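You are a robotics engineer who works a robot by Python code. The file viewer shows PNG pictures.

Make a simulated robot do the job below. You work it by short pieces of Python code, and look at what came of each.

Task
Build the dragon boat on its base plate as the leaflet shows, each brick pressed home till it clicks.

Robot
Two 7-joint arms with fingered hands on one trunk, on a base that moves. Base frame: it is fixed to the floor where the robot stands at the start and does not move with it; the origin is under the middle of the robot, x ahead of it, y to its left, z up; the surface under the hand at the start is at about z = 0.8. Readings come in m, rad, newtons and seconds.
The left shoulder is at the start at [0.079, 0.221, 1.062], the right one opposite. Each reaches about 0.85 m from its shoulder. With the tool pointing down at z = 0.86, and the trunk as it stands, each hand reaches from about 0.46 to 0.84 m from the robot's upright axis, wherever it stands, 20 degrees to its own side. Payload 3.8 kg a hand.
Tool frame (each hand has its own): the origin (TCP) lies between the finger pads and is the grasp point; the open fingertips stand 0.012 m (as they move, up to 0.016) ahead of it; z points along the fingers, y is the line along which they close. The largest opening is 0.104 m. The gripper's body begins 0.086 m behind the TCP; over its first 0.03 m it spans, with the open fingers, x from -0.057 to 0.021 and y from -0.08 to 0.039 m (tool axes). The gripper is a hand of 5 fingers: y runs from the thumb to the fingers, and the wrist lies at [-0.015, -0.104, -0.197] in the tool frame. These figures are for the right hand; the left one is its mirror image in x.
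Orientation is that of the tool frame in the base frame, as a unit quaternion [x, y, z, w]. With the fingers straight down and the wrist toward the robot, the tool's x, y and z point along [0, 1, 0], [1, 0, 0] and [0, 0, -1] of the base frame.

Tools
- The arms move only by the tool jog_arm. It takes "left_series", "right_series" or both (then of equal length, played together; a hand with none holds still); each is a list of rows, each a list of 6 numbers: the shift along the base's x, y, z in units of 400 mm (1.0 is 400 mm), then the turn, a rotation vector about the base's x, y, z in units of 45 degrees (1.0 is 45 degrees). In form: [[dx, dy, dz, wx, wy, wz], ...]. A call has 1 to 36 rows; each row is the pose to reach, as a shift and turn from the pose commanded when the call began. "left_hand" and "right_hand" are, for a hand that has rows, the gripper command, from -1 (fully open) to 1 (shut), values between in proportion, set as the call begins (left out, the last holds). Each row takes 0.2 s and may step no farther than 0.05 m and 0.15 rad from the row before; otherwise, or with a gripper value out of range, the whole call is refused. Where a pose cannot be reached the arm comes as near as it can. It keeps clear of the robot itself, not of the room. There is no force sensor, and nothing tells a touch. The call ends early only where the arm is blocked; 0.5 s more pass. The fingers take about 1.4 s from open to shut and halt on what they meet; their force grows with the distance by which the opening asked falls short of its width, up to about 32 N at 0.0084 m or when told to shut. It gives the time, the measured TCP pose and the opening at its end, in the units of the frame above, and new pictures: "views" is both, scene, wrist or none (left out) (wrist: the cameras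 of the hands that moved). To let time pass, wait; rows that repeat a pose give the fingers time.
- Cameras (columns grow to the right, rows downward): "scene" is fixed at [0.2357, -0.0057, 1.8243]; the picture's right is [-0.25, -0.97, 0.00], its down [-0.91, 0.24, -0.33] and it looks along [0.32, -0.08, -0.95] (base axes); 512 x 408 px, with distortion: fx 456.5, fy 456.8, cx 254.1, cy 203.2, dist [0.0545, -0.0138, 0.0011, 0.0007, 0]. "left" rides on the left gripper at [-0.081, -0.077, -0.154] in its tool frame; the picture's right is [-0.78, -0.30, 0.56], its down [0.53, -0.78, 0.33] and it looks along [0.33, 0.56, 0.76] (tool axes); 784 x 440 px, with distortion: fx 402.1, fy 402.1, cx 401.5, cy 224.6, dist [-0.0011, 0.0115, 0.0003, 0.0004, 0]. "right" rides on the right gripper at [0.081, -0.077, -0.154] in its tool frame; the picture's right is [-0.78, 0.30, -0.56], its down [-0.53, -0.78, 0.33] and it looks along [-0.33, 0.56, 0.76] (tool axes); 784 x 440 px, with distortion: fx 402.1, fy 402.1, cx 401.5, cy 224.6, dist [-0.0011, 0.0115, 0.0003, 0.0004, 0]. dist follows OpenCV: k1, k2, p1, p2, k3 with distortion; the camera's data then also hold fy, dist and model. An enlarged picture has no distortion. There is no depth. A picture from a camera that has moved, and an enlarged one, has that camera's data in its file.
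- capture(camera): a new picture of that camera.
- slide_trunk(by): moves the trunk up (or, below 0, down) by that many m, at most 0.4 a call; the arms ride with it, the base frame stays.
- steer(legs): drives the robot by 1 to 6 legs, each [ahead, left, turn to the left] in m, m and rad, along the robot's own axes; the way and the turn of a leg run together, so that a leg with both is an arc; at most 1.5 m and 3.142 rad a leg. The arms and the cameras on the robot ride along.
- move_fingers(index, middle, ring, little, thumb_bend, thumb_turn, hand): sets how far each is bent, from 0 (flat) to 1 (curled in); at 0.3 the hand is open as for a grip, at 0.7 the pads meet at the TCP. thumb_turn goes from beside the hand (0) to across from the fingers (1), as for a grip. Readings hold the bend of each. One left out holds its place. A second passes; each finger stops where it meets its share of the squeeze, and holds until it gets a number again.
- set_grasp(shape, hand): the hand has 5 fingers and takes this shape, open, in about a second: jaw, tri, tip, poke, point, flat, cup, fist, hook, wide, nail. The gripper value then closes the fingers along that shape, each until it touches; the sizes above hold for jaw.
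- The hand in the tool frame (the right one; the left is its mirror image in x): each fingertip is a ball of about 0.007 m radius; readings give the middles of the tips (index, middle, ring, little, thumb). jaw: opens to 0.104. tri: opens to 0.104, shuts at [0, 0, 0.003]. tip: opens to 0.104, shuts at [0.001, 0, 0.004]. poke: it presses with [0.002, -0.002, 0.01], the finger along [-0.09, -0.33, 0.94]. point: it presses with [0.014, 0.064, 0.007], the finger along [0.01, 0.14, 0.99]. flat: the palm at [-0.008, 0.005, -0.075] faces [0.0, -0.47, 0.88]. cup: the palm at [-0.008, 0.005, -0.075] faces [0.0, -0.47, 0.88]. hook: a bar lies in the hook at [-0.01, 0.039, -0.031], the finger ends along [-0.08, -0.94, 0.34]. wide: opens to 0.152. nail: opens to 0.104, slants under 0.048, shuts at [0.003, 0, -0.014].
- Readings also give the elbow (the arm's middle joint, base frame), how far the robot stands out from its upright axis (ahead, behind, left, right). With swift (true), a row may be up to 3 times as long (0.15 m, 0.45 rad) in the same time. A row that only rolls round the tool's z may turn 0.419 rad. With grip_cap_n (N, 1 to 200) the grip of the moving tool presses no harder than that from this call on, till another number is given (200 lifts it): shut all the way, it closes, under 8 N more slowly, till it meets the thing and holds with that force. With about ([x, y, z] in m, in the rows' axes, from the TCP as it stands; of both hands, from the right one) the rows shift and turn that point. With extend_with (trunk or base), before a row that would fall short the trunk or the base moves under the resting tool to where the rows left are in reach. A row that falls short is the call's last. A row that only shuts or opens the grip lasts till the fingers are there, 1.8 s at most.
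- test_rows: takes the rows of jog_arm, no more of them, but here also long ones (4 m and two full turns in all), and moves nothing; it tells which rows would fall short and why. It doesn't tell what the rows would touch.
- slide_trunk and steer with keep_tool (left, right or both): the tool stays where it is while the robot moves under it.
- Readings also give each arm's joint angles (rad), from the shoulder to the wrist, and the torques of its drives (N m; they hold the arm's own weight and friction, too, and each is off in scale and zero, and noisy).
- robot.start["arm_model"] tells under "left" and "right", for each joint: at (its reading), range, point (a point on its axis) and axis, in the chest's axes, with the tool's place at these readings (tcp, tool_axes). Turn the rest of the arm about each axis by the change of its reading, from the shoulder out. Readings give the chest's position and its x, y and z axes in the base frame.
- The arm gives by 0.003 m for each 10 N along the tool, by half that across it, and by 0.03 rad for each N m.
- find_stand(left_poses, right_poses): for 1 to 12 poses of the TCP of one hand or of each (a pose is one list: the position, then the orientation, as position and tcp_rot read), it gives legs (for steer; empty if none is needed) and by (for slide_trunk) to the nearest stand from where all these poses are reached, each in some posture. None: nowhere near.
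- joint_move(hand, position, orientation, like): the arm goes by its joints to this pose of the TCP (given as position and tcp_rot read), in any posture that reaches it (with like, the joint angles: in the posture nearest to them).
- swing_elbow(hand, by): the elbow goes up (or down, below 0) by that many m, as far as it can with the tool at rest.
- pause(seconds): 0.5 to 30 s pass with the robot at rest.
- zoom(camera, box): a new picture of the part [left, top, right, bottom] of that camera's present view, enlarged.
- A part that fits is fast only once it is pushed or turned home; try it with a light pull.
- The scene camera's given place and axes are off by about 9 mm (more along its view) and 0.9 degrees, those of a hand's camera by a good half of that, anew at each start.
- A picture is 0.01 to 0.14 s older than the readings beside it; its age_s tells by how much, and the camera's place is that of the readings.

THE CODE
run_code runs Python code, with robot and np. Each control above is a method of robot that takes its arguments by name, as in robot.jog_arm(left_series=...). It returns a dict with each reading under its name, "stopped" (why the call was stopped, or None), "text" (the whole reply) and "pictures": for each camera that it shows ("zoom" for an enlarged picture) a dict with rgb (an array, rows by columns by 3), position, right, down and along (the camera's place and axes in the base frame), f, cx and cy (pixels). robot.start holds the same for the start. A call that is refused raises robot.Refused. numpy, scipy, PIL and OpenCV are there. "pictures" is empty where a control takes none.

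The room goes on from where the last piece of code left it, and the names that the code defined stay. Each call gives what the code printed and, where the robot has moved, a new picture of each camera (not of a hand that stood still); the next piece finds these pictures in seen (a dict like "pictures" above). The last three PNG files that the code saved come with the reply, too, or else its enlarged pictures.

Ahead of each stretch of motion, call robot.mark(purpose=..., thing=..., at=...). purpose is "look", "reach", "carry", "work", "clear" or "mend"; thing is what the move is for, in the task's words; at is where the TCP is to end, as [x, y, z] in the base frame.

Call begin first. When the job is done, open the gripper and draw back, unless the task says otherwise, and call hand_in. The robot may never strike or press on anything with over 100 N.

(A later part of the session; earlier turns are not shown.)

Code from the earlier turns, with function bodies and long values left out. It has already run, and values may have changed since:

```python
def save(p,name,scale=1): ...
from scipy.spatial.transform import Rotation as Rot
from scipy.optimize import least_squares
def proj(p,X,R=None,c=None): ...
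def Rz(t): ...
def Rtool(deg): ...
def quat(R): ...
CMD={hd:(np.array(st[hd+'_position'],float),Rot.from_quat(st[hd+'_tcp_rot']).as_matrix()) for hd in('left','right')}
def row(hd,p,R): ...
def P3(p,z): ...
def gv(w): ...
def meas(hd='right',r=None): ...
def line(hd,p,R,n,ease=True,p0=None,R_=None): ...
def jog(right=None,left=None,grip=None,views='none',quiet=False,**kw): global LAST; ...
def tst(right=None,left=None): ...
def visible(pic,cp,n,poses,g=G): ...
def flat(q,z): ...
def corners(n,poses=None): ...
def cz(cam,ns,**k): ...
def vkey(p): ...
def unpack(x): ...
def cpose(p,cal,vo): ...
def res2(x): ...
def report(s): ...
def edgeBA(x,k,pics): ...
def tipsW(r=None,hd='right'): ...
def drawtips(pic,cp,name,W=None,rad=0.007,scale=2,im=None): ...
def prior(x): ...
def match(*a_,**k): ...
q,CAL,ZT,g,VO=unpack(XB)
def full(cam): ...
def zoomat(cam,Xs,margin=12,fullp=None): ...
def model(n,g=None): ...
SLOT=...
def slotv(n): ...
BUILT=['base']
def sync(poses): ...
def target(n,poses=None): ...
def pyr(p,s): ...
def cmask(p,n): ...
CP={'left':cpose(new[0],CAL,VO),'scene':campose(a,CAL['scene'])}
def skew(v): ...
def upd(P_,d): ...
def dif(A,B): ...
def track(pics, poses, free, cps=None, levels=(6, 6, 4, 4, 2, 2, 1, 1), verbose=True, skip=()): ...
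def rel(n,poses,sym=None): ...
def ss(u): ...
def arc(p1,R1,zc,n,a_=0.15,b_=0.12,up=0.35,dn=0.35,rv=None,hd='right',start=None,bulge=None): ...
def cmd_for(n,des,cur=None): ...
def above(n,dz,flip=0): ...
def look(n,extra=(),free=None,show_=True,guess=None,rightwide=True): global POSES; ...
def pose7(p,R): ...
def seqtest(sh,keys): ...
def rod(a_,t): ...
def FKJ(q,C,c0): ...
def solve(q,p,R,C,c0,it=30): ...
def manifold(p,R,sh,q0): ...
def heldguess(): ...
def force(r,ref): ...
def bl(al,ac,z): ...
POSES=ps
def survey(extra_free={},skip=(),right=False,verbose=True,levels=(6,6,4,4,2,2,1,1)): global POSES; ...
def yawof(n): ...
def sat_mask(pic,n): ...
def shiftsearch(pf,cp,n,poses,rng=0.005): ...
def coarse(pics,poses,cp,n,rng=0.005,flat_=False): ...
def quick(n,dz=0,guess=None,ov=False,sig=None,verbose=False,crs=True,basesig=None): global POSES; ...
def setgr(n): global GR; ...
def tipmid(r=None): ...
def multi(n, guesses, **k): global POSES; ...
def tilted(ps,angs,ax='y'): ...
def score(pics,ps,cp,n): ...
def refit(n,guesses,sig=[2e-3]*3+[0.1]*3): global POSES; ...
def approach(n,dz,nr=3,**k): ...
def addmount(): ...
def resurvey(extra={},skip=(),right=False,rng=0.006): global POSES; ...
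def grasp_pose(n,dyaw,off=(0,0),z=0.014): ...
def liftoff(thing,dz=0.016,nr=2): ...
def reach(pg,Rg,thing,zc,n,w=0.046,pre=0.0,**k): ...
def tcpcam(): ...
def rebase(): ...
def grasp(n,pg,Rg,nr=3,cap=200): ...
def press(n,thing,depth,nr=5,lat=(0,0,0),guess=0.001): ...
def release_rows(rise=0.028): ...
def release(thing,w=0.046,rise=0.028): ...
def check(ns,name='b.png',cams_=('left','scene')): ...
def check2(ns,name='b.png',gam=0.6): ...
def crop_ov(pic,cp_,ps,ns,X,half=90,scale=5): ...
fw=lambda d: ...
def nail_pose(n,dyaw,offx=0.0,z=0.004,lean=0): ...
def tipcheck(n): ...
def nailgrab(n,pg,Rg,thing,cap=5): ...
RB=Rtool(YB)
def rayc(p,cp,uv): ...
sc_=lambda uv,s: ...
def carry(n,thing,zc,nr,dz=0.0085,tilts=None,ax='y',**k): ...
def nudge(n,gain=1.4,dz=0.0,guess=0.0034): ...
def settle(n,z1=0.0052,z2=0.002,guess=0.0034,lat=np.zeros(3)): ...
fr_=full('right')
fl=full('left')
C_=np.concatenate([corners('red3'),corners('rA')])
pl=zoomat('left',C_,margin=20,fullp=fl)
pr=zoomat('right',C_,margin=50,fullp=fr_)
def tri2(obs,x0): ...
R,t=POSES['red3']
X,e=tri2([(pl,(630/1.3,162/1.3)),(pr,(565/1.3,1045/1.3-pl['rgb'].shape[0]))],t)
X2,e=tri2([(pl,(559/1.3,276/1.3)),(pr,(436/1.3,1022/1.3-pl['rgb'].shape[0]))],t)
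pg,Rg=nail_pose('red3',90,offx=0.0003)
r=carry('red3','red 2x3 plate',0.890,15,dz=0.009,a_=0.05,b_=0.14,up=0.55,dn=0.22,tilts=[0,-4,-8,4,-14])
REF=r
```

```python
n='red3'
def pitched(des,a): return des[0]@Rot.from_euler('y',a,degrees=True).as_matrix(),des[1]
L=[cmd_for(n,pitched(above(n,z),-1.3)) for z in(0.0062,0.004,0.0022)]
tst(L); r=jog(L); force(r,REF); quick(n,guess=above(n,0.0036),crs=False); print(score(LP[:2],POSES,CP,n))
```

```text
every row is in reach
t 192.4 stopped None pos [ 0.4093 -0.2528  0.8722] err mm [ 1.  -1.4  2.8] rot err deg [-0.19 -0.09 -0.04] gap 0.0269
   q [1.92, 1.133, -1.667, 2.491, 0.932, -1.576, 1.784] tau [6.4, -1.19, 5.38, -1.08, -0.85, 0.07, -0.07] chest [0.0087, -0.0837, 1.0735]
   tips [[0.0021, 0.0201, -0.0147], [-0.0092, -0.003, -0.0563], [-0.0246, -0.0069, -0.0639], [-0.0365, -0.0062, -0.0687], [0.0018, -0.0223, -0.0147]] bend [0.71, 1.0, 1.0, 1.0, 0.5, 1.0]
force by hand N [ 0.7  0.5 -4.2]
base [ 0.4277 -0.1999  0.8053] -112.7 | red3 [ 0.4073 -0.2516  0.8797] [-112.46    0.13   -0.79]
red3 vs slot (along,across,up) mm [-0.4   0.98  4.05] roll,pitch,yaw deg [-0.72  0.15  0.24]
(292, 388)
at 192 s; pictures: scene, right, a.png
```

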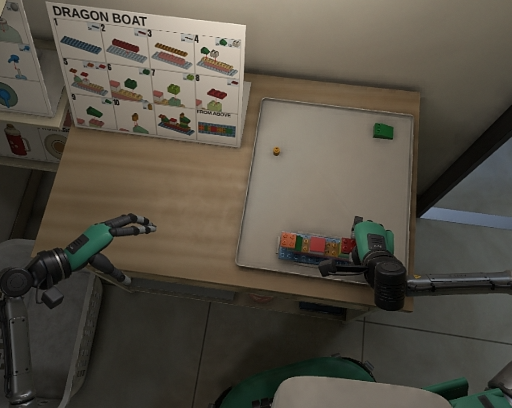

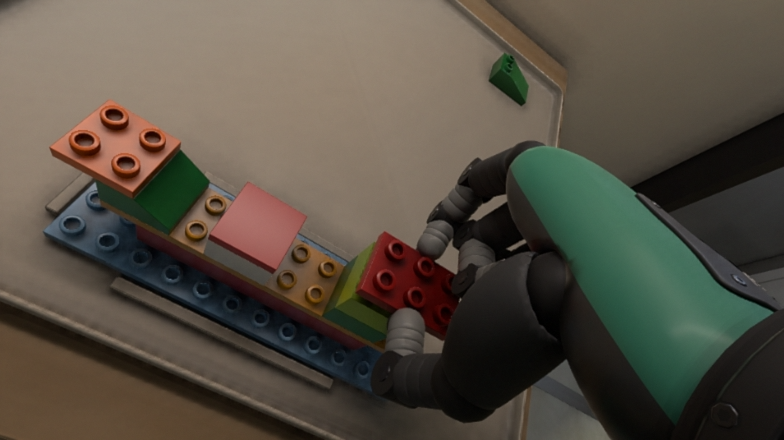

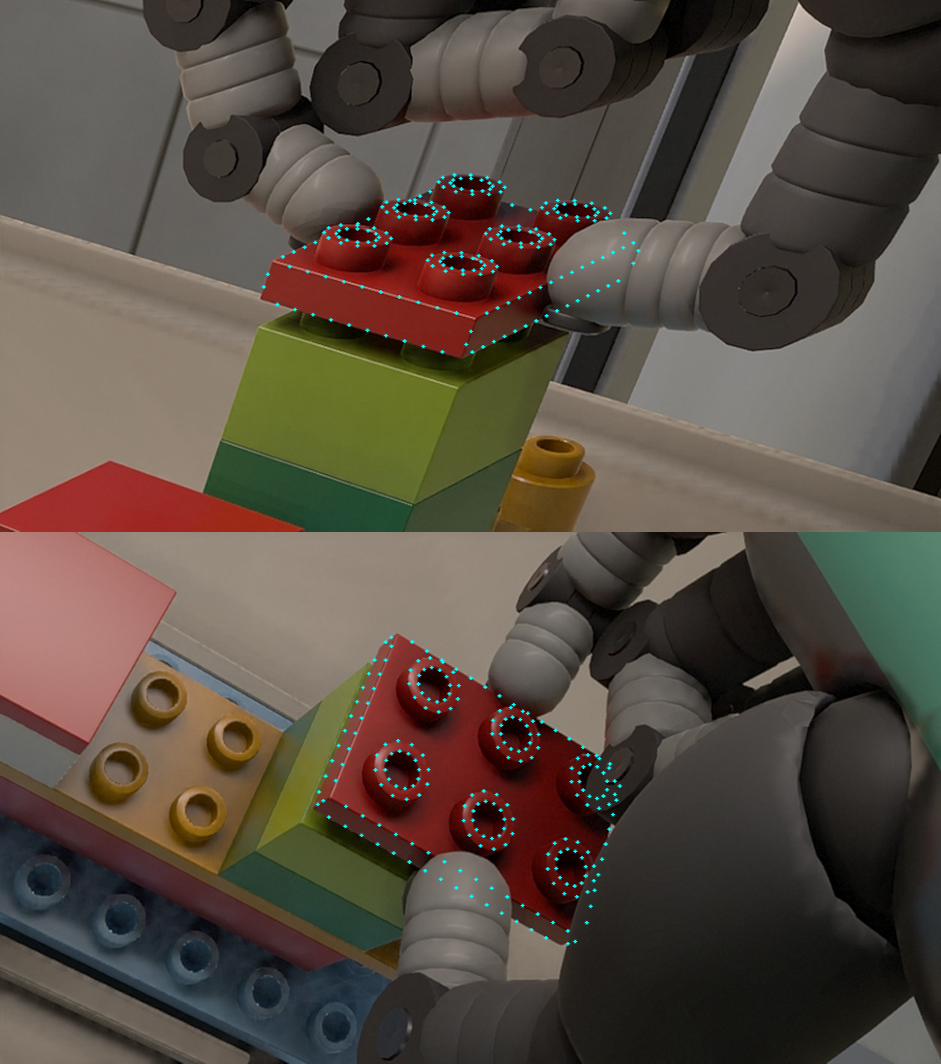

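```python
r=nudge('red3',2.2,dz=0.0003)
```

```text
t 193.1 stopped None pos [ 0.406  -0.2525  0.8715] err mm [ 0.1 -1.2  1.8] rot err deg [-0.2  -0.09  0.06] gap 0.0273
   q [1.918, 1.136, -1.667, 2.498, 0.93, -1.578, 1.785] tau [6.96, -1.27, 6.11, -0.49, -0.46, -0.09, -0.12] chest [0.0091, -0.0838, 1.0734]
   tips [[0.0021, 0.0206, -0.0143], [-0.0092, -0.003, -0.0563], [-0.0246, -0.0069, -0.0639], [-0.0365, -0.0062, -0.0687], [0.0018, -0.0223, -0.0147]] bend [0.71, 1.0, 1.0, 1.0, 0.5, 1.0]
force by hand N [-2.7  0.2 -1. ]
base [ 0.4274 -0.2001  0.8053] -112.84 | red3 [ 0.4057 -0.2517  0.8789] [-112.75    0.97   -0.35]
red3 vs slot (along,across,up) mm [-0.03 -0.04  3.17] roll,pitch,yaw deg [-0.28  0.98  0.1 ]
(299, 387)
at 193 s; pictures: scene, a.png
```

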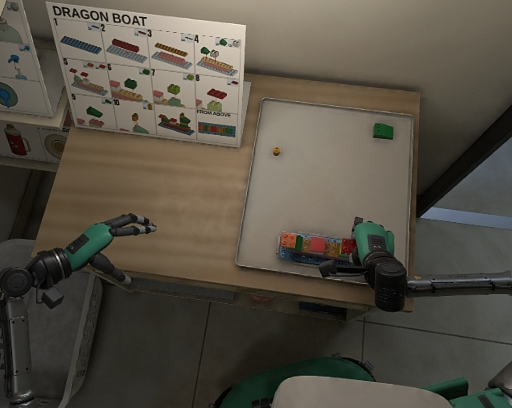

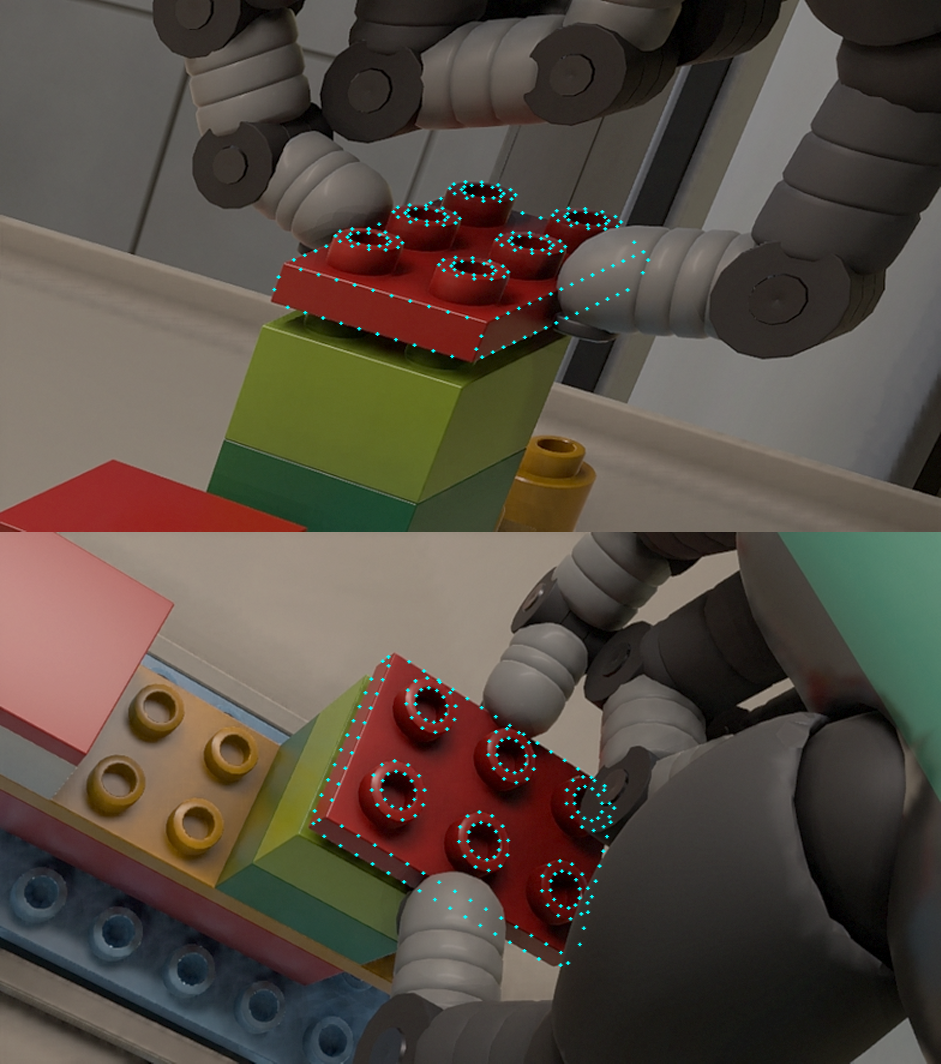

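```python
pc,Rc=CMD['right']; pm,_=meas()
ctr=target('lime')[1]
ph=P3(ctr-RB@[0.002,0,0],0.913)
robot.mark(purpose='clear',thing='red 2x3 plate',at=list(map(float,ph)))
pq=pc+fw(0.001)
L=[(P3(pq,pm[2]-0.0015),Rc),(P3(pq,pm[2]-0.0005),Rc),(P3(pq,pm[2]+0.002),Rc),(P3(pq,pm[2]+0.011),Rc)]
L+=line('right',ph,RB,3,p0=L[-1][0],R_=Rc)
tst(L)
r=jog(L,grip=gv(0.044))
LAST=robot.set_grasp(shape='poke',hand='right'); REF=LAST
print(LAST['right_fingertips'])
quick('red3',0.0034); print(score(LP[:2],POSES,CP,'red3'))
print(tipsW()[0]-ctr)
```

```text
every row is in reach
t 194.9 stopped None pos [ 0.4078 -0.2465  0.915 ] err mm [-0.3 -0.3  2. ] rot err deg [ 0.13 -0.19  0.35] gap 0.0431
   q [2.035, 1.028, -1.604, 2.429, 1.124, -1.71, 1.737] tau [8.25, -1.49, 7.03, -1.99, -1.05, -0.01, -0.11] chest [0.0096, -0.0838, 1.0725]
   tips [[0.0005, 0.0288, -0.014], [-0.0084, -0.0027, -0.0464], [-0.0245, -0.0073, -0.0554], [-0.0362, -0.0086, -0.0622], [0.0011, -0.0309, -0.0149]] bend [0.62, 0.93, 0.95, 0.97, 0.41, 1.0]
[[0.0022, 0.0046, 0.0043], [-0.009, -0.0035, -0.0425], [-0.0253, -0.0073, -0.0522], [-0.0378, -0.009, -0.0543], [0.0119, -0.0002, -0.0363]]
base [ 0.427  -0.2001  0.8053] -113.07 | red3 [ 0.4051 -0.2515  0.8789] [-112.74    1.09    0.04]
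red3 vs slot (along,across,up) mm [-0.06 -0.08  3.2 ] roll,pitch,yaw deg [0.11 1.11 0.33]
(263, 337)
[ 0.0039 -0.002   0.0541]
at 197 s; pictures: scene, right, a.png
```

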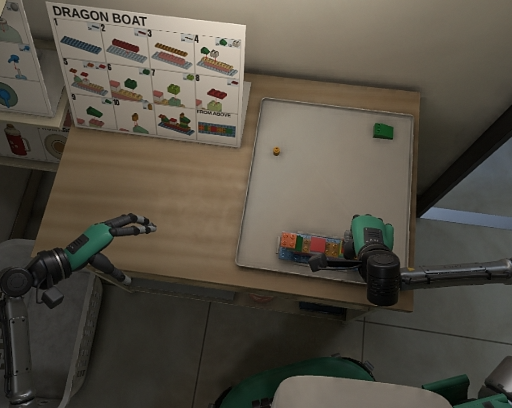

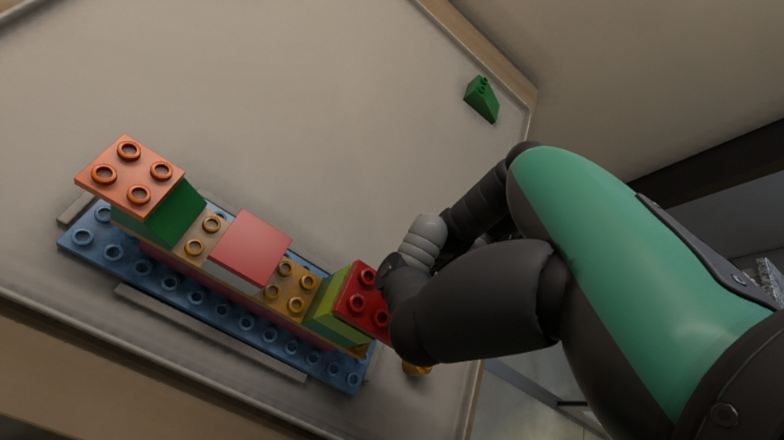

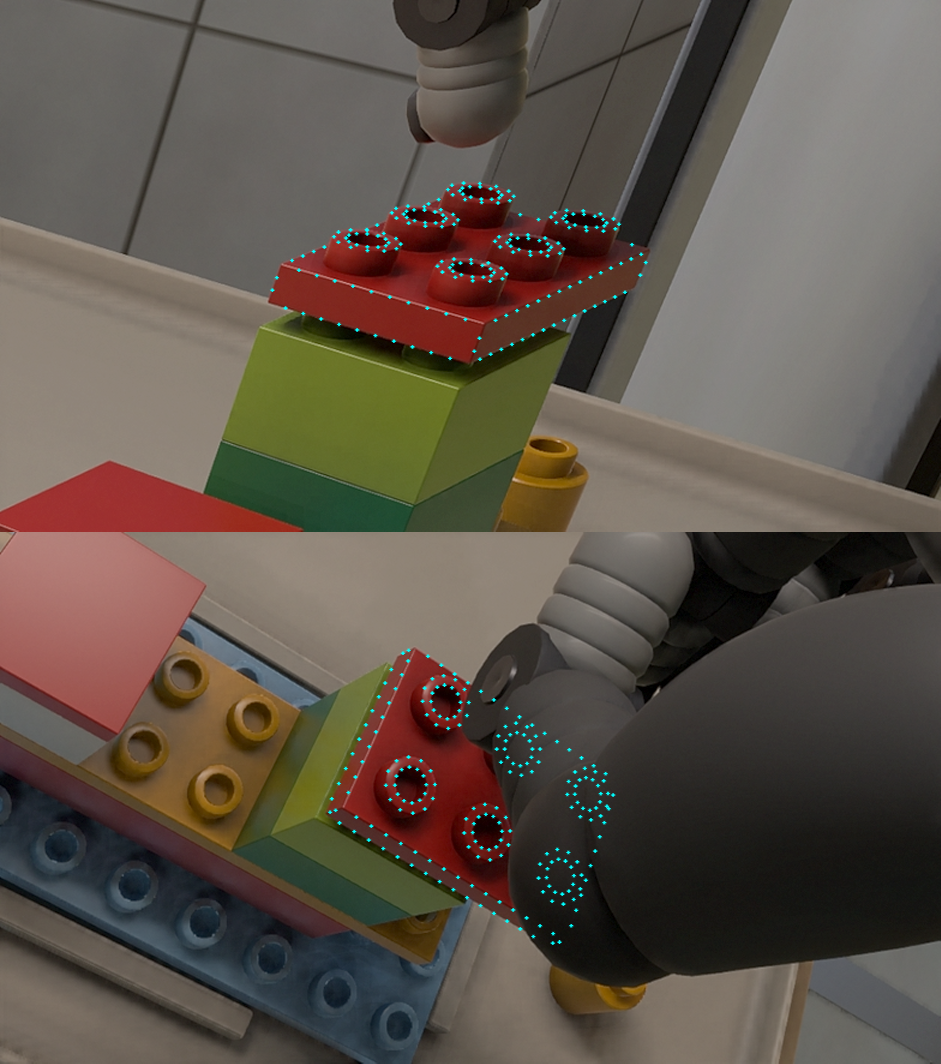

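```python
POSES['base']=(Rz(np.radians(-112.55)),np.array([0.4280,-0.1999,ZT])); sync(POSES)
ctr=target('lime')[1]
pp=P3(ctr-RB@[0.002,0,0]+fw(0.0007),0.8810)
robot.mark(purpose='work',thing='press the red 2x3 plate home',at=list(map(float,P3(pp,0.891))))
r=jog([(P3(pp,z),RB) for z in(0.904,0.897,0.892,0.888,0.8845,0.881)]); force(r,REF)
quick('red3',0.001); print('score',score(LP[:2],POSES,CP,'red3')); print(tipsW()[0]-ctr)
```

```text
t 198.2 stopped None pos [ 0.4098 -0.2471  0.89  ] err mm [ 0.3 -0.8  9. ] rot err deg [ 0.29 -1.05  0.1 ] gap 0.0
   q [1.977, 1.031, -1.644, 2.435, 1.028, -1.679, 1.763] tau [2.37, -1.62, 0.64, 0.31, 2.24, 0.34, -0.19] chest [0.009, -0.0836, 1.0734]
   tips [[0.0027, -0.0015, 0.0018], [-0.009, -0.0044, -0.0472], [-0.0242, -0.0072, -0.0551], [-0.0369, -0.0089, -0.0625], [0.0066, -0.0029, -0.0413]] bend [0.71, 0.93, 0.95, 0.96, 1.0, 1.0]
force by hand N [ -6.2   1.9 -16.7]
base [ 0.4273 -0.1998  0.8053] -113.07 | red3 [ 0.4053 -0.2512  0.8756] [-112.49    0.1     0.18]
red3 vs slot (along,across,up) mm [-0.13 -0.1  -0.07] roll,pitch,yaw deg [0.18 0.1  0.58]
score (222, 279)
[-0.0001  0.0002  0.0317]
at 198 s; pictures: scene, right, a.png
```

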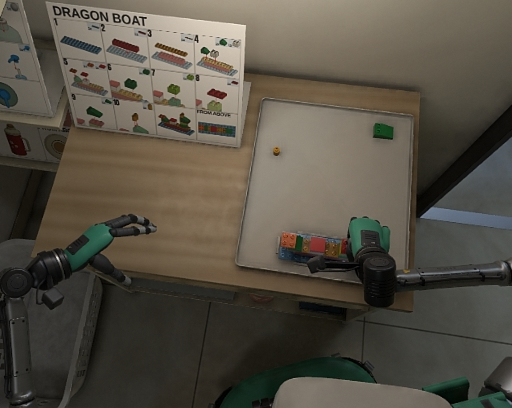

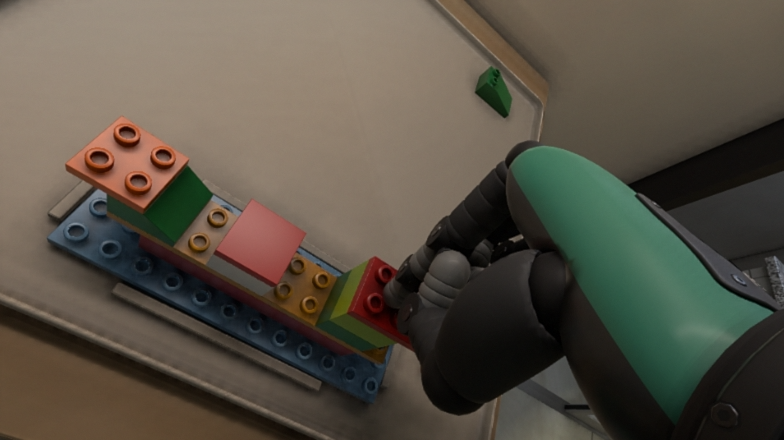

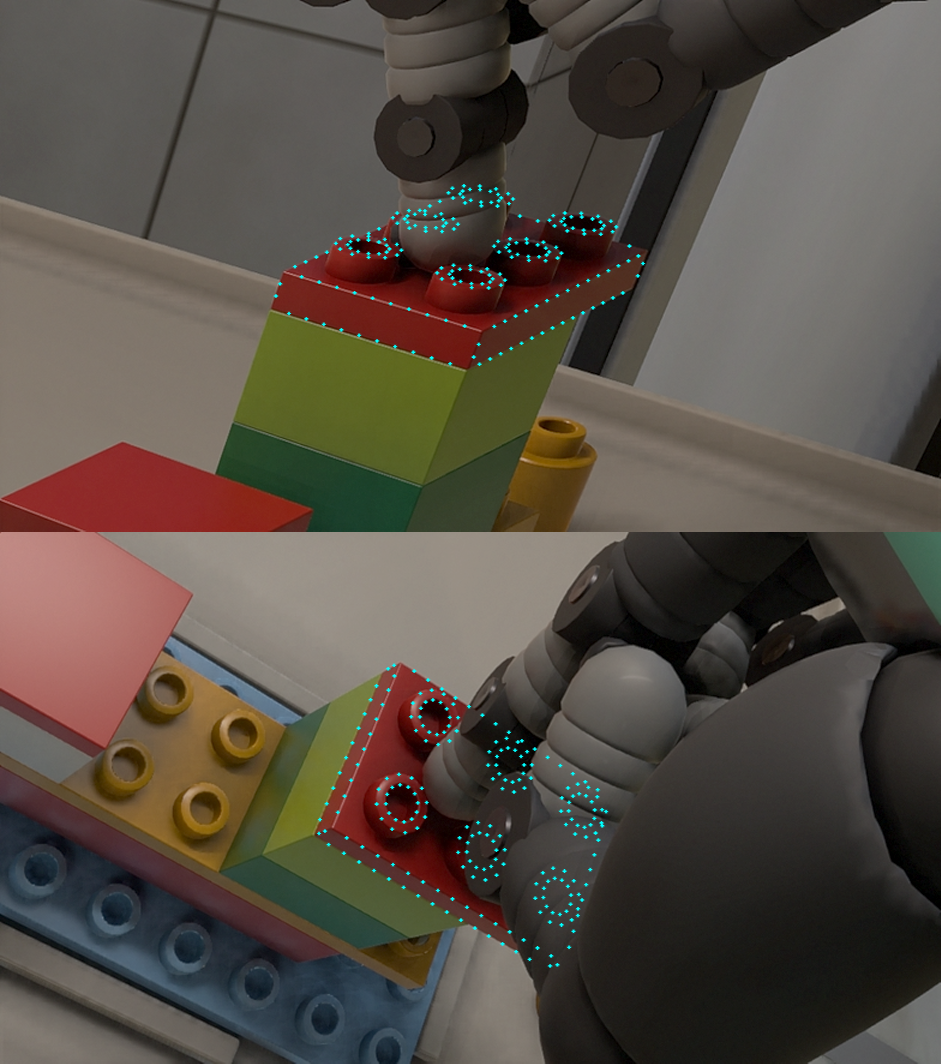

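```python
BUILT.append('red3'); POSES['base']=(Rz(np.radians(-112.55)),np.array([0.4280,-0.1999,ZT])); sync(POSES)
pc,Rc=CMD['right']
ph=P3(pc,0.916)
robot.mark(purpose='clear',thing='red 2x3 plate',at=list(map(float,ph)))
jog([(P3(pc,0.893),RB),(P3(pc,0.906),RB),(ph,RB)],quiet=True)
LAST=robot.set_grasp(shape='tri',hand='right')
pg,Rg=grasp_pose('slope3',90,off=(-0.002,0),z=0.0135)
r=reach(pg,Rg,'long green slope',0.917,13,pre=0.017,a_=0.0,b_=0.2,up=0.2,dn=0.65); REF=r
tipcheck('slope3')
```

```text
every row is in reach
t 203.0 stopped None pos [ 0.6803 -0.4316  0.8381] err mm [ 0.5 -0.   2.3] rot err deg [-0.09 -0.06 -0.05] gap 0.0466
   q [1.812, 0.848, -1.669, 1.237, 1.1, -1.033, 0.918] tau [13.28, 0.59, 8.01, -0.58, -0.91, 0.42, -0.06] chest [0.0098, -0.0828, 1.0749]
   tips [[0.0078, 0.0292, 0.0044], [-0.0084, 0.0304, 0.0043], [-0.0242, -0.0072, -0.0551], [-0.0366, -0.0075, -0.0622], [0.0004, -0.031, 0.0026]] bend [0.52, 0.52, 0.95, 0.96, 0.51, 1.0]
base [ 0.427  -0.1996  0.8053] -113.01 | slope3 [ 0.6792 -0.4337  0.8053] [-111.14   -0.     -0.  ]
slope3 vs slot (along,across,up) mm [ 60.93 323.62 -76.8 ] roll,pitch,yaw deg [ 0.   -0.    1.87]
tcp by camera [ 0.6799 -0.4324  0.8371] minus cmd [ 0.1 -0.8  1.3]
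tips in part frame mm
 [[ -9.4  29.4  27.5]
 [  6.8  30.6  27.6]
 [ 22.8  -7.1  86.9]
 [ 35.2  -7.4  94. ]
 [ -1.8 -30.8  29.1]]
at 203 s; pictures: scene, right, a.png
```

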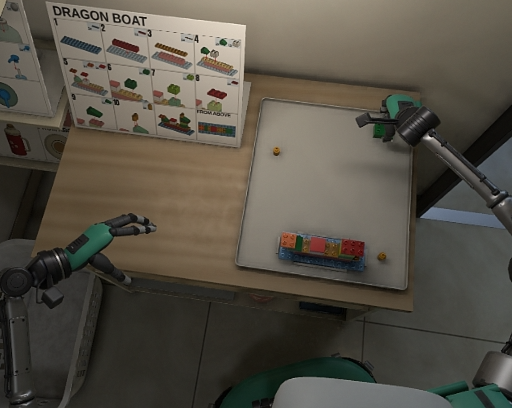

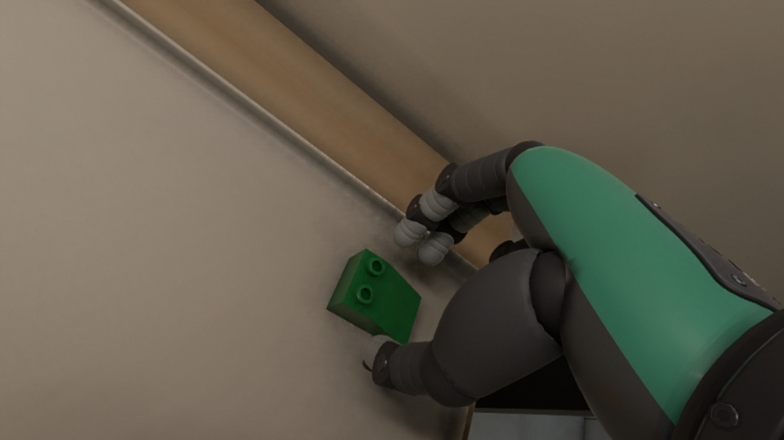

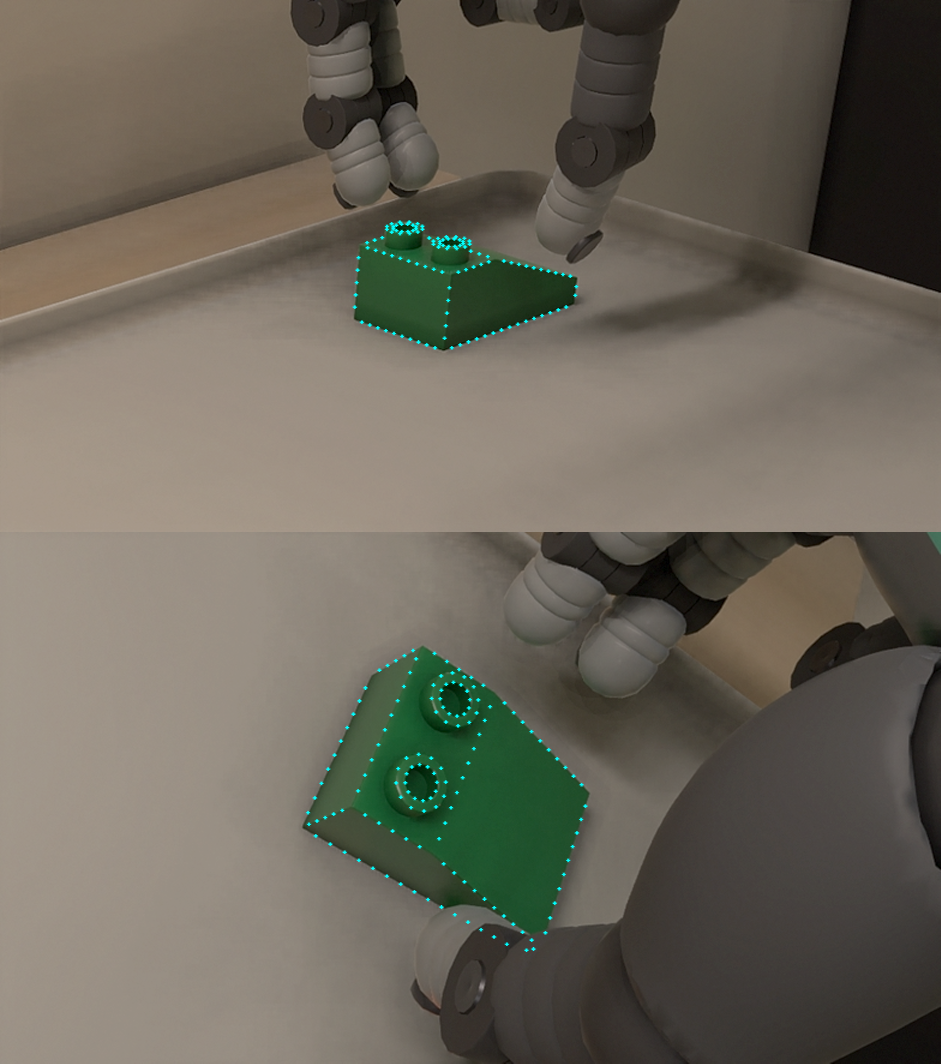

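```python
pg,Rg=grasp_pose('slope3',90,off=(-0.0025,0),z=0.0128)
r=grasp('slope3',pg,Rg,cap=20)
check(['red8','yel','slope2','white','orange','tile','green','lime','red3'],name=None)
save(zoomat('left',corners('base'),margin=30),'b.png',1.5)
```

```text
t 205.3 stopped None pos [ 0.6805 -0.4323  0.8194] err mm [ 0.4 -0.9  1.3] rot err deg [-0.09 -0.06  0.11] gap 0.0289
   q [1.778, 0.84, -1.67, 1.223, 1.082, -1.004, 0.932] tau [13.35, 0.38, 7.96, -0.82, -0.78, 0.36, -0.08] chest [0.0097, -0.0828, 1.0749]
   tips [[0.0077, 0.0198, 0.004], [-0.0092, 0.0181, 0.0042], [-0.0242, -0.0072, -0.0551], [-0.0357, -0.0084, -0.0613], [0.0001, -0.0244, 0.0026]] bend [0.6, 0.6, 0.95, 0.96, 0.58, 1.0]
base [ 0.427  -0.1995  0.8053] -113.0 | slope3 [ 0.6764 -0.432   0.8055] [-112.28   -0.12    0.02]
slope3 vs slot (along,across,up) mm [ 60.5  320.43 -76.62] roll,pitch,yaw deg [ 0.02 -0.12  0.72]
score (197, 226)
[[ -9.4  23.5  10. ]
 [  7.6  22.2   9.7]
 [ -0.8 -20.5  11.3]]
  check red8 vs slot (along,across,up) mm [ 0.06 -0.23 -0.01] roll,pitch,yaw deg [-0.75  0.05  0.04]
  check yel vs slot (along,across,up) mm [ 0.04 -0.11 -0.13] roll,pitch,yaw deg [-0.89  0.1   0.04]
  check slope2 vs slot (along,across,up) mm [-0.04 -0.11  0.01] roll,pitch,yaw deg [-0.4   0.29  0.35]
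  check white vs slot (along,across,up) mm [ 0.04 -0.11  0.09] roll,pitch,yaw deg [-0.27  0.35 -0.4 ]
  check orange vs slot (along,across,up) mm [ 0.01 -0.03 -0.01] roll,pitch,yaw deg [-0.16 -0.17 -0.29]
  check tile vs slot (along,across,up) mm [-0.05 -0.07  0.05] roll,pitch,yaw deg [-0.32 -0.4  -0.18]
  check green vs slot (along,across,up) mm [ 0.03 -0.09  0.12] roll,pitch,yaw deg [-0.25 -0.67  0.42]
  check lime vs slot (along,across,up) mm [-0.02 -0.03 -0.03] roll,pitch,yaw deg [-0.46  0.46  0.13]
  check red3 vs slot (along,across,up) mm [-0.04  0.04 -0.02] roll,pitch,yaw deg [-0.27 -0.29  0.24]
at 205 s; pictures: scene, right, a.png, b.png
```

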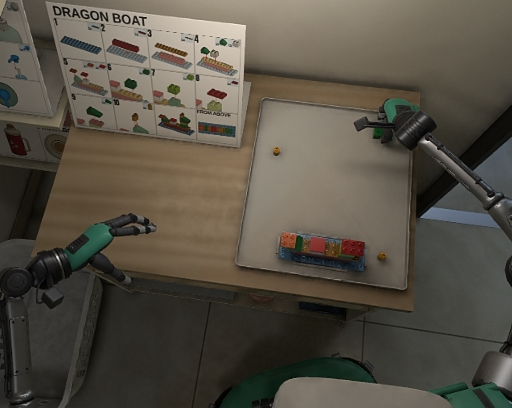

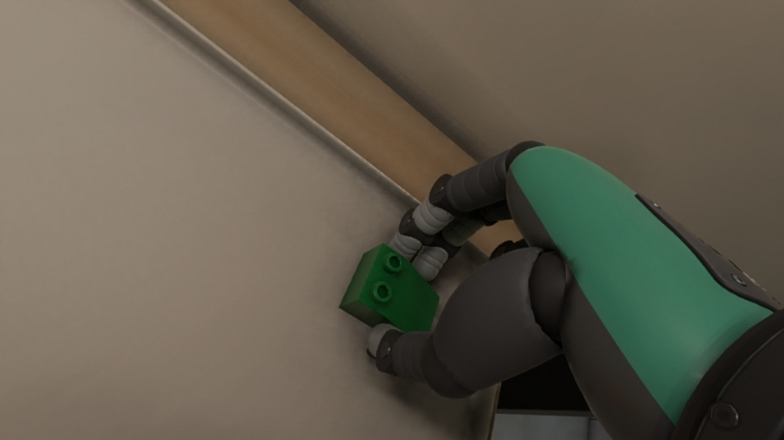

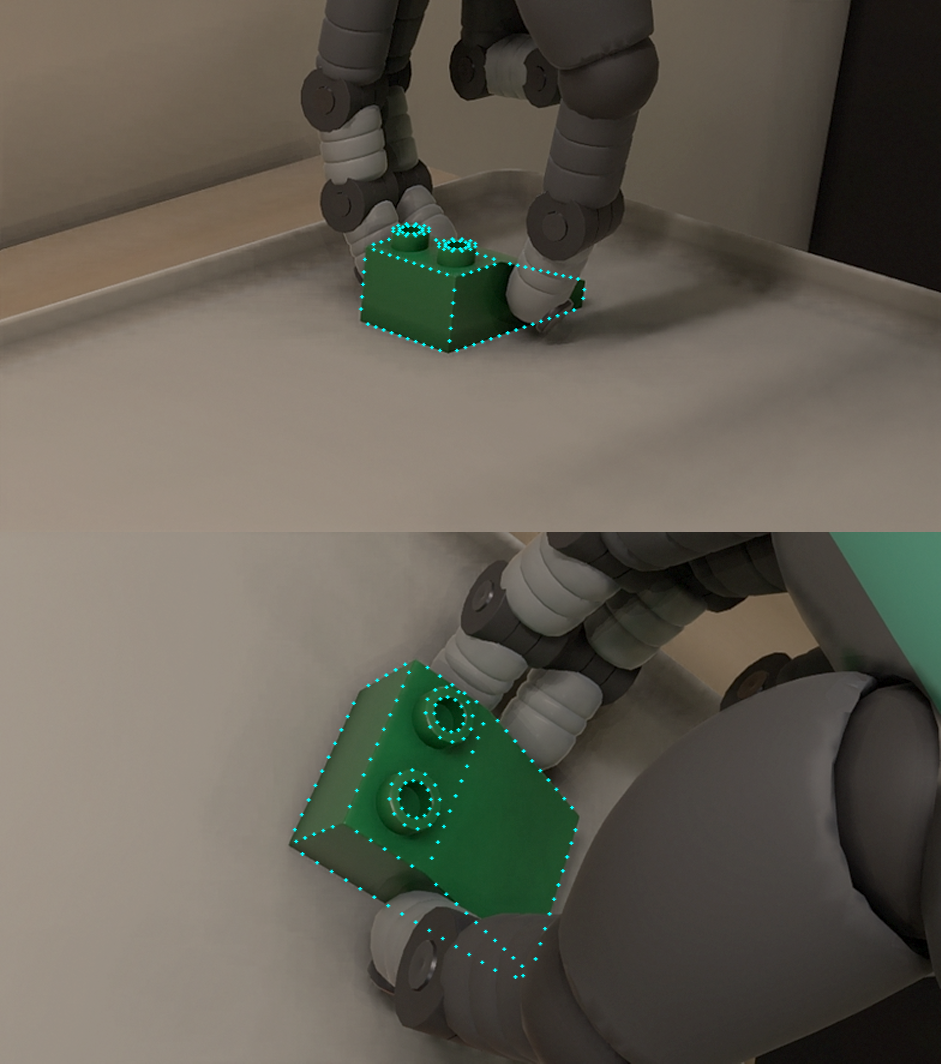

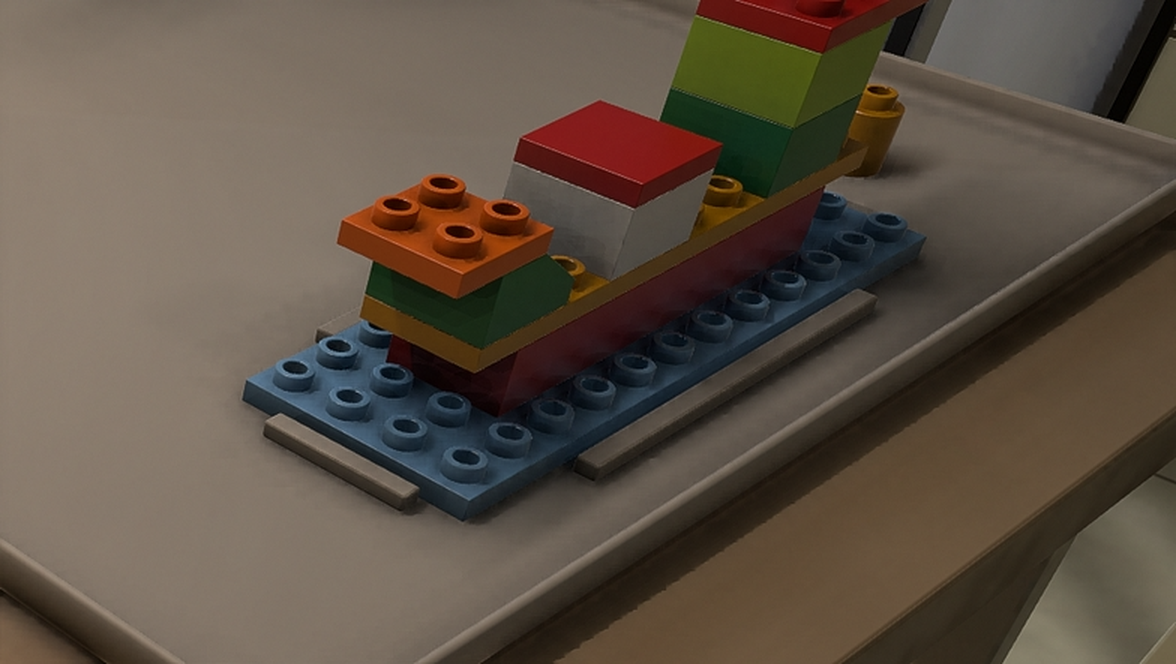

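```python
r=carry('slope3','long green slope',0.917,16,dz=0.007,a_=0.08,b_=0.14,up=0.6,dn=0.22); REF=r
```

```text
every row is in reach
t 209.0 stopped None pos [ 0.4078 -0.2502  0.9008] err mm [-1.   0.3 -0.9] rot err deg [-0.06 -0.07  0.25] gap 0.0248
   q [1.969, 1.047, -1.604, 2.435, 1.063, -1.691, 1.721] tau [7.78, -0.17, 6.79, -1.63, -1.26, 0.04, -0.11] chest [0.0078, -0.0837, 1.0755]
   tips [[0.008, 0.0189, 0.0045], [-0.0081, 0.0188, 0.0042], [-0.025, -0.0046, -0.0646], [-0.0364, -0.0064, -0.071], [0.0001, -0.0222, 0.0032]] bend [0.61, 0.61, 1.0, 1.0, 0.58, 1.0]
base [ 0.4271 -0.1996  0.8053] -113.02 | slope3 [ 0.405  -0.2503  0.8883] [-113.46   -0.61   -0.72]
slope3 vs slot (along,across,up) mm [-0.67 -0.48  6.18] roll,pitch,yaw deg [-0.72 -0.6  -0.44]
score (167, 218)
[[ -9.7  21.    8.4]
 [  6.4  21.5   8.5]
 [ -0.5 -19.8   9. ]]
at 209 s; pictures: scene, right, a.png
```

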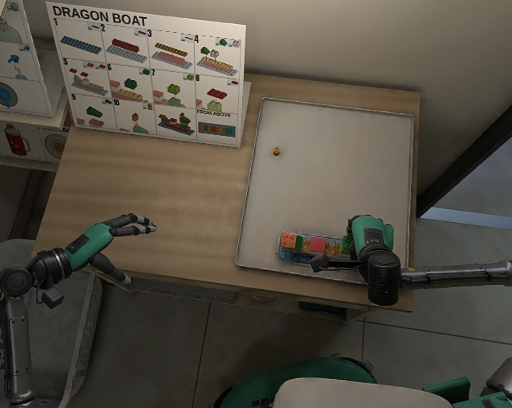

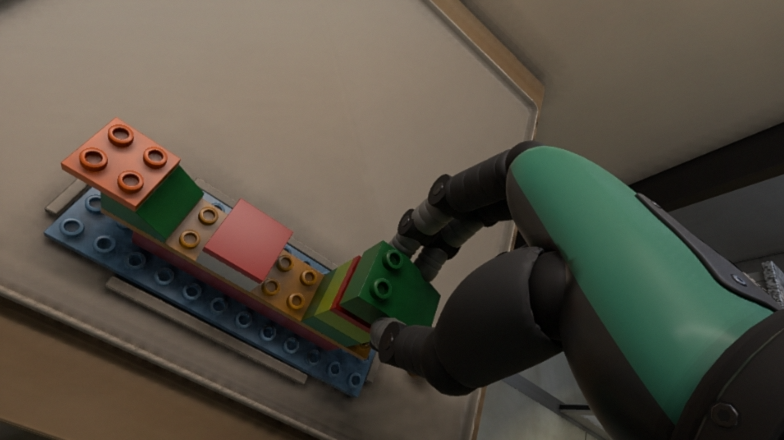

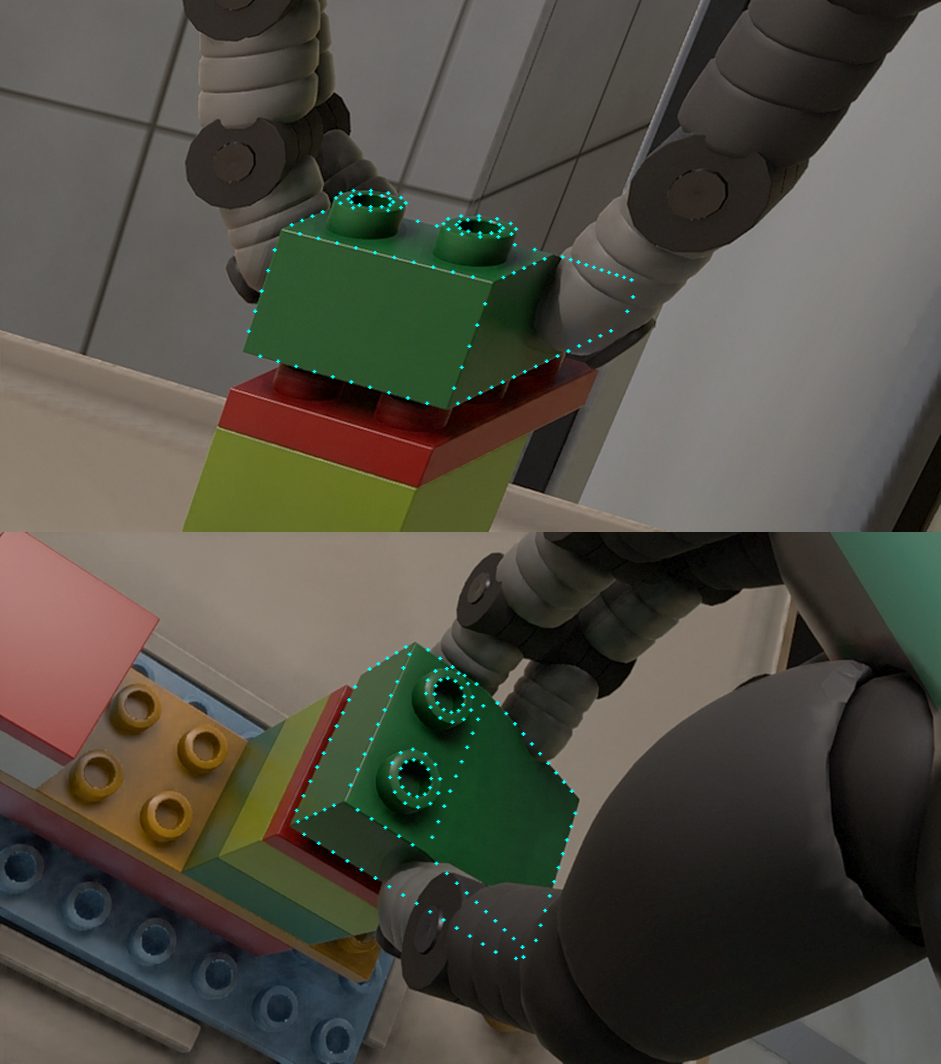

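```python
Rb=POSES['base'][0]
r=settle('slope3',z1=0.005,z2=0.0018,lat=Rb@[-0.0002,-0.0007,0])
```

```text
t 209.8 stopped None pos [ 0.4077 -0.2526  0.8997] err mm [-0.5 -1.7  2.3] rot err deg [ 0.02  0.1  -0.19] gap 0.0248
   q [1.96, 1.063, -1.609, 2.447, 1.04, -1.679, 1.726] tau [7.2, -1.44, 5.95, -1.49, -0.95, -0.02, -0.07] chest [0.0075, -0.0835, 1.0756]
   tips [[0.008, 0.0189, 0.0045], [-0.0081, 0.0188, 0.0042], [-0.025, -0.0046, -0.0646], [-0.0364, -0.0064, -0.071], [0.0001, -0.0222, 0.0032]] bend [0.61, 0.61, 1.0, 1.0, 0.58, 1.0]
force by hand N [-0.5  0.3 -2. ]
base [ 0.4272 -0.2005  0.8053] -113.35 | slope3 [ 0.405  -0.2517  0.8856] [-113.16    0.15   -0.36]
slope3 vs slot (along,across,up) mm [-0.21 -0.1   3.52] roll,pitch,yaw deg [-0.36  0.15  0.19]
(160, 218)
at 210 s; pictures: scene, a.png
```

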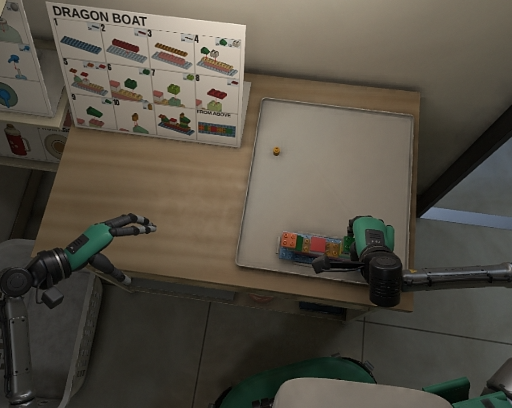

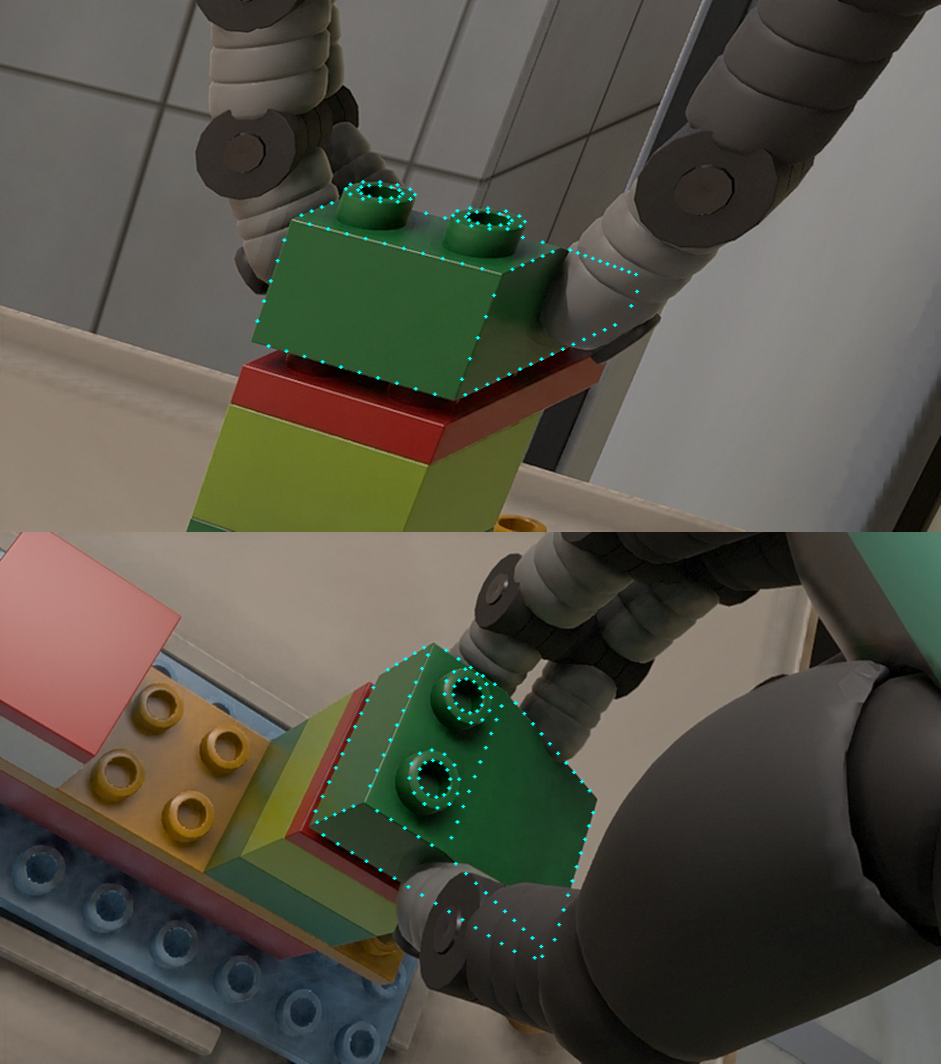

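```python
r=press('slope3','the long green slope',0.012,nr=5,lat=fw(0.0012))
```

```text
t 211.4 stopped None pos [ 0.4084 -0.2505  0.8932] err mm [-0.8  1.1 11.3] rot err deg [ 0.19 -0.68 -0.1 ] gap 0.0253
   q [1.995, 1.065, -1.66, 2.456, 1.016, -1.658, 1.749] tau [1.43, -1.81, -0.74, -1.67, 1.34, 0.29, -0.14] chest [0.0052, -0.0824, 1.0738]
   tips [[0.0085, 0.0185, 0.0024], [-0.0085, 0.0185, 0.0036], [-0.0255, -0.0039, -0.0652], [-0.0364, -0.0064, -0.071], [0.0001, -0.0222, 0.0032]] bend [0.62, 0.62, 1.0, 1.0, 0.58, 1.0]
force by hand N [  0.6   1.  -21.8]
base [ 0.4279 -0.201   0.8053] -113.33 | slope3 [ 0.4058 -0.2525  0.8818] [-113.04    0.25   -0.22]
slope3 vs slot (along,across,up) mm [ 0.    0.08 -0.34] roll,pitch,yaw deg [-0.22  0.25  0.29]
score (163, 217)
at 211 s; pictures: scene, right, a.png
```

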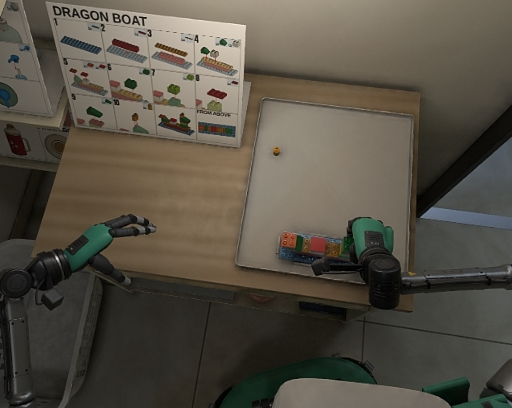

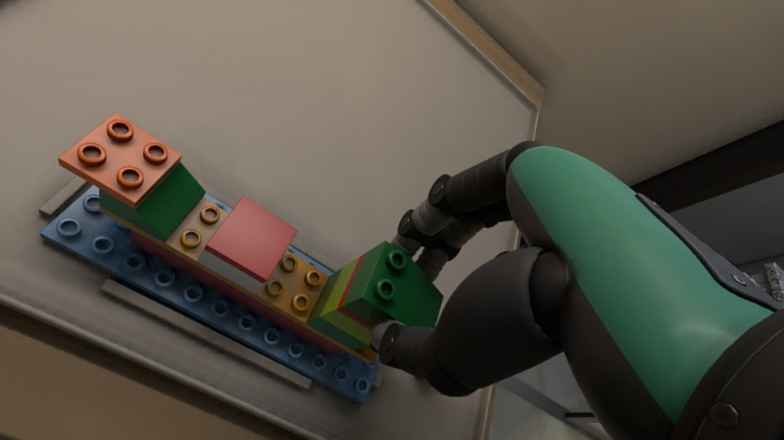

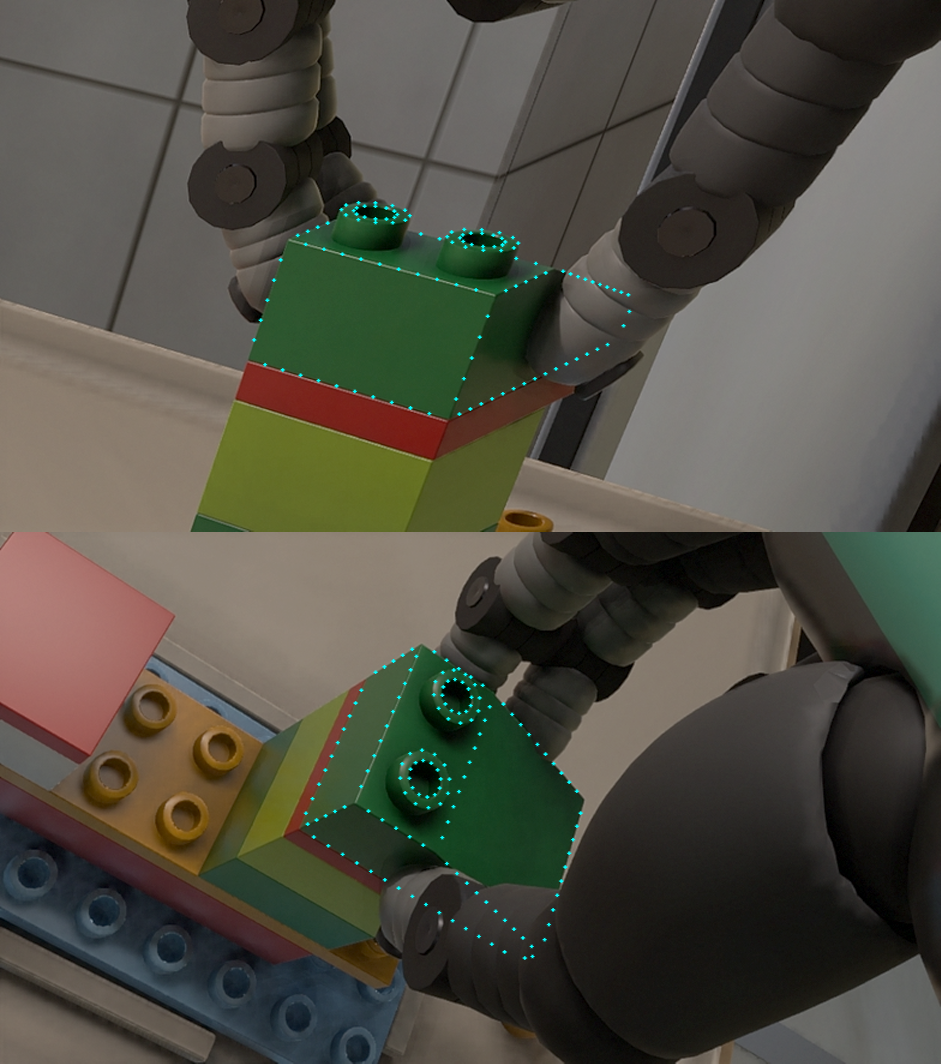

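```python
BUILT.append('slope3'); sync(POSES)
SLOT['rA']=(8,1,0.096); SLOT['rB']=(8,2,0.096)
def tstfull(L):
    print(robot.test_rows(right_series=[row('right',p,R) for p,R in L])['text'][:400])
pA=P3(POSES['rA'][1],ZT+0.016); pB=P3(POSES['rB'][1],ZT+0.016); tA=target('rA')[1]+[0,0,0.016]; tB=target('rB')[1]+[0,0,0.016]
R48=Rtool(48); up=np.array([0,0,0.035])
tstfull([(CMD['right'][0]+up,RB),(pA+up,RB),(pA,RB),(pA+up,RB),(tA+up,RB),(tA-[0,0,0.006],RB),(tA+up,RB),(P3(pB,0.93),R48),(pB,R48),(P3(pB,0.93),R48),(tB+up,R48),(tB-[0,0,0.006],R48),(tB+up,R48)])
print(pA,pB,tA,tB)
```

```text
every row is in reach
right fingertips at the last pose, as now bent (base frame): [[0.425, -0.222, 0.95], [0.438, -0.234, 0.95], [0.435, -0.261, 1.018], [0.443, -0.271, 1.024], [0.405, -0.258, 0.95]]
[ 0.6921 -0.1627  0.8213] [ 0.3816 -0.3241  0.8213] [ 0.4047 -0.2346  0.9173] [ 0.4194 -0.2409  0.9173]
at 211 s; pictures: scene
```

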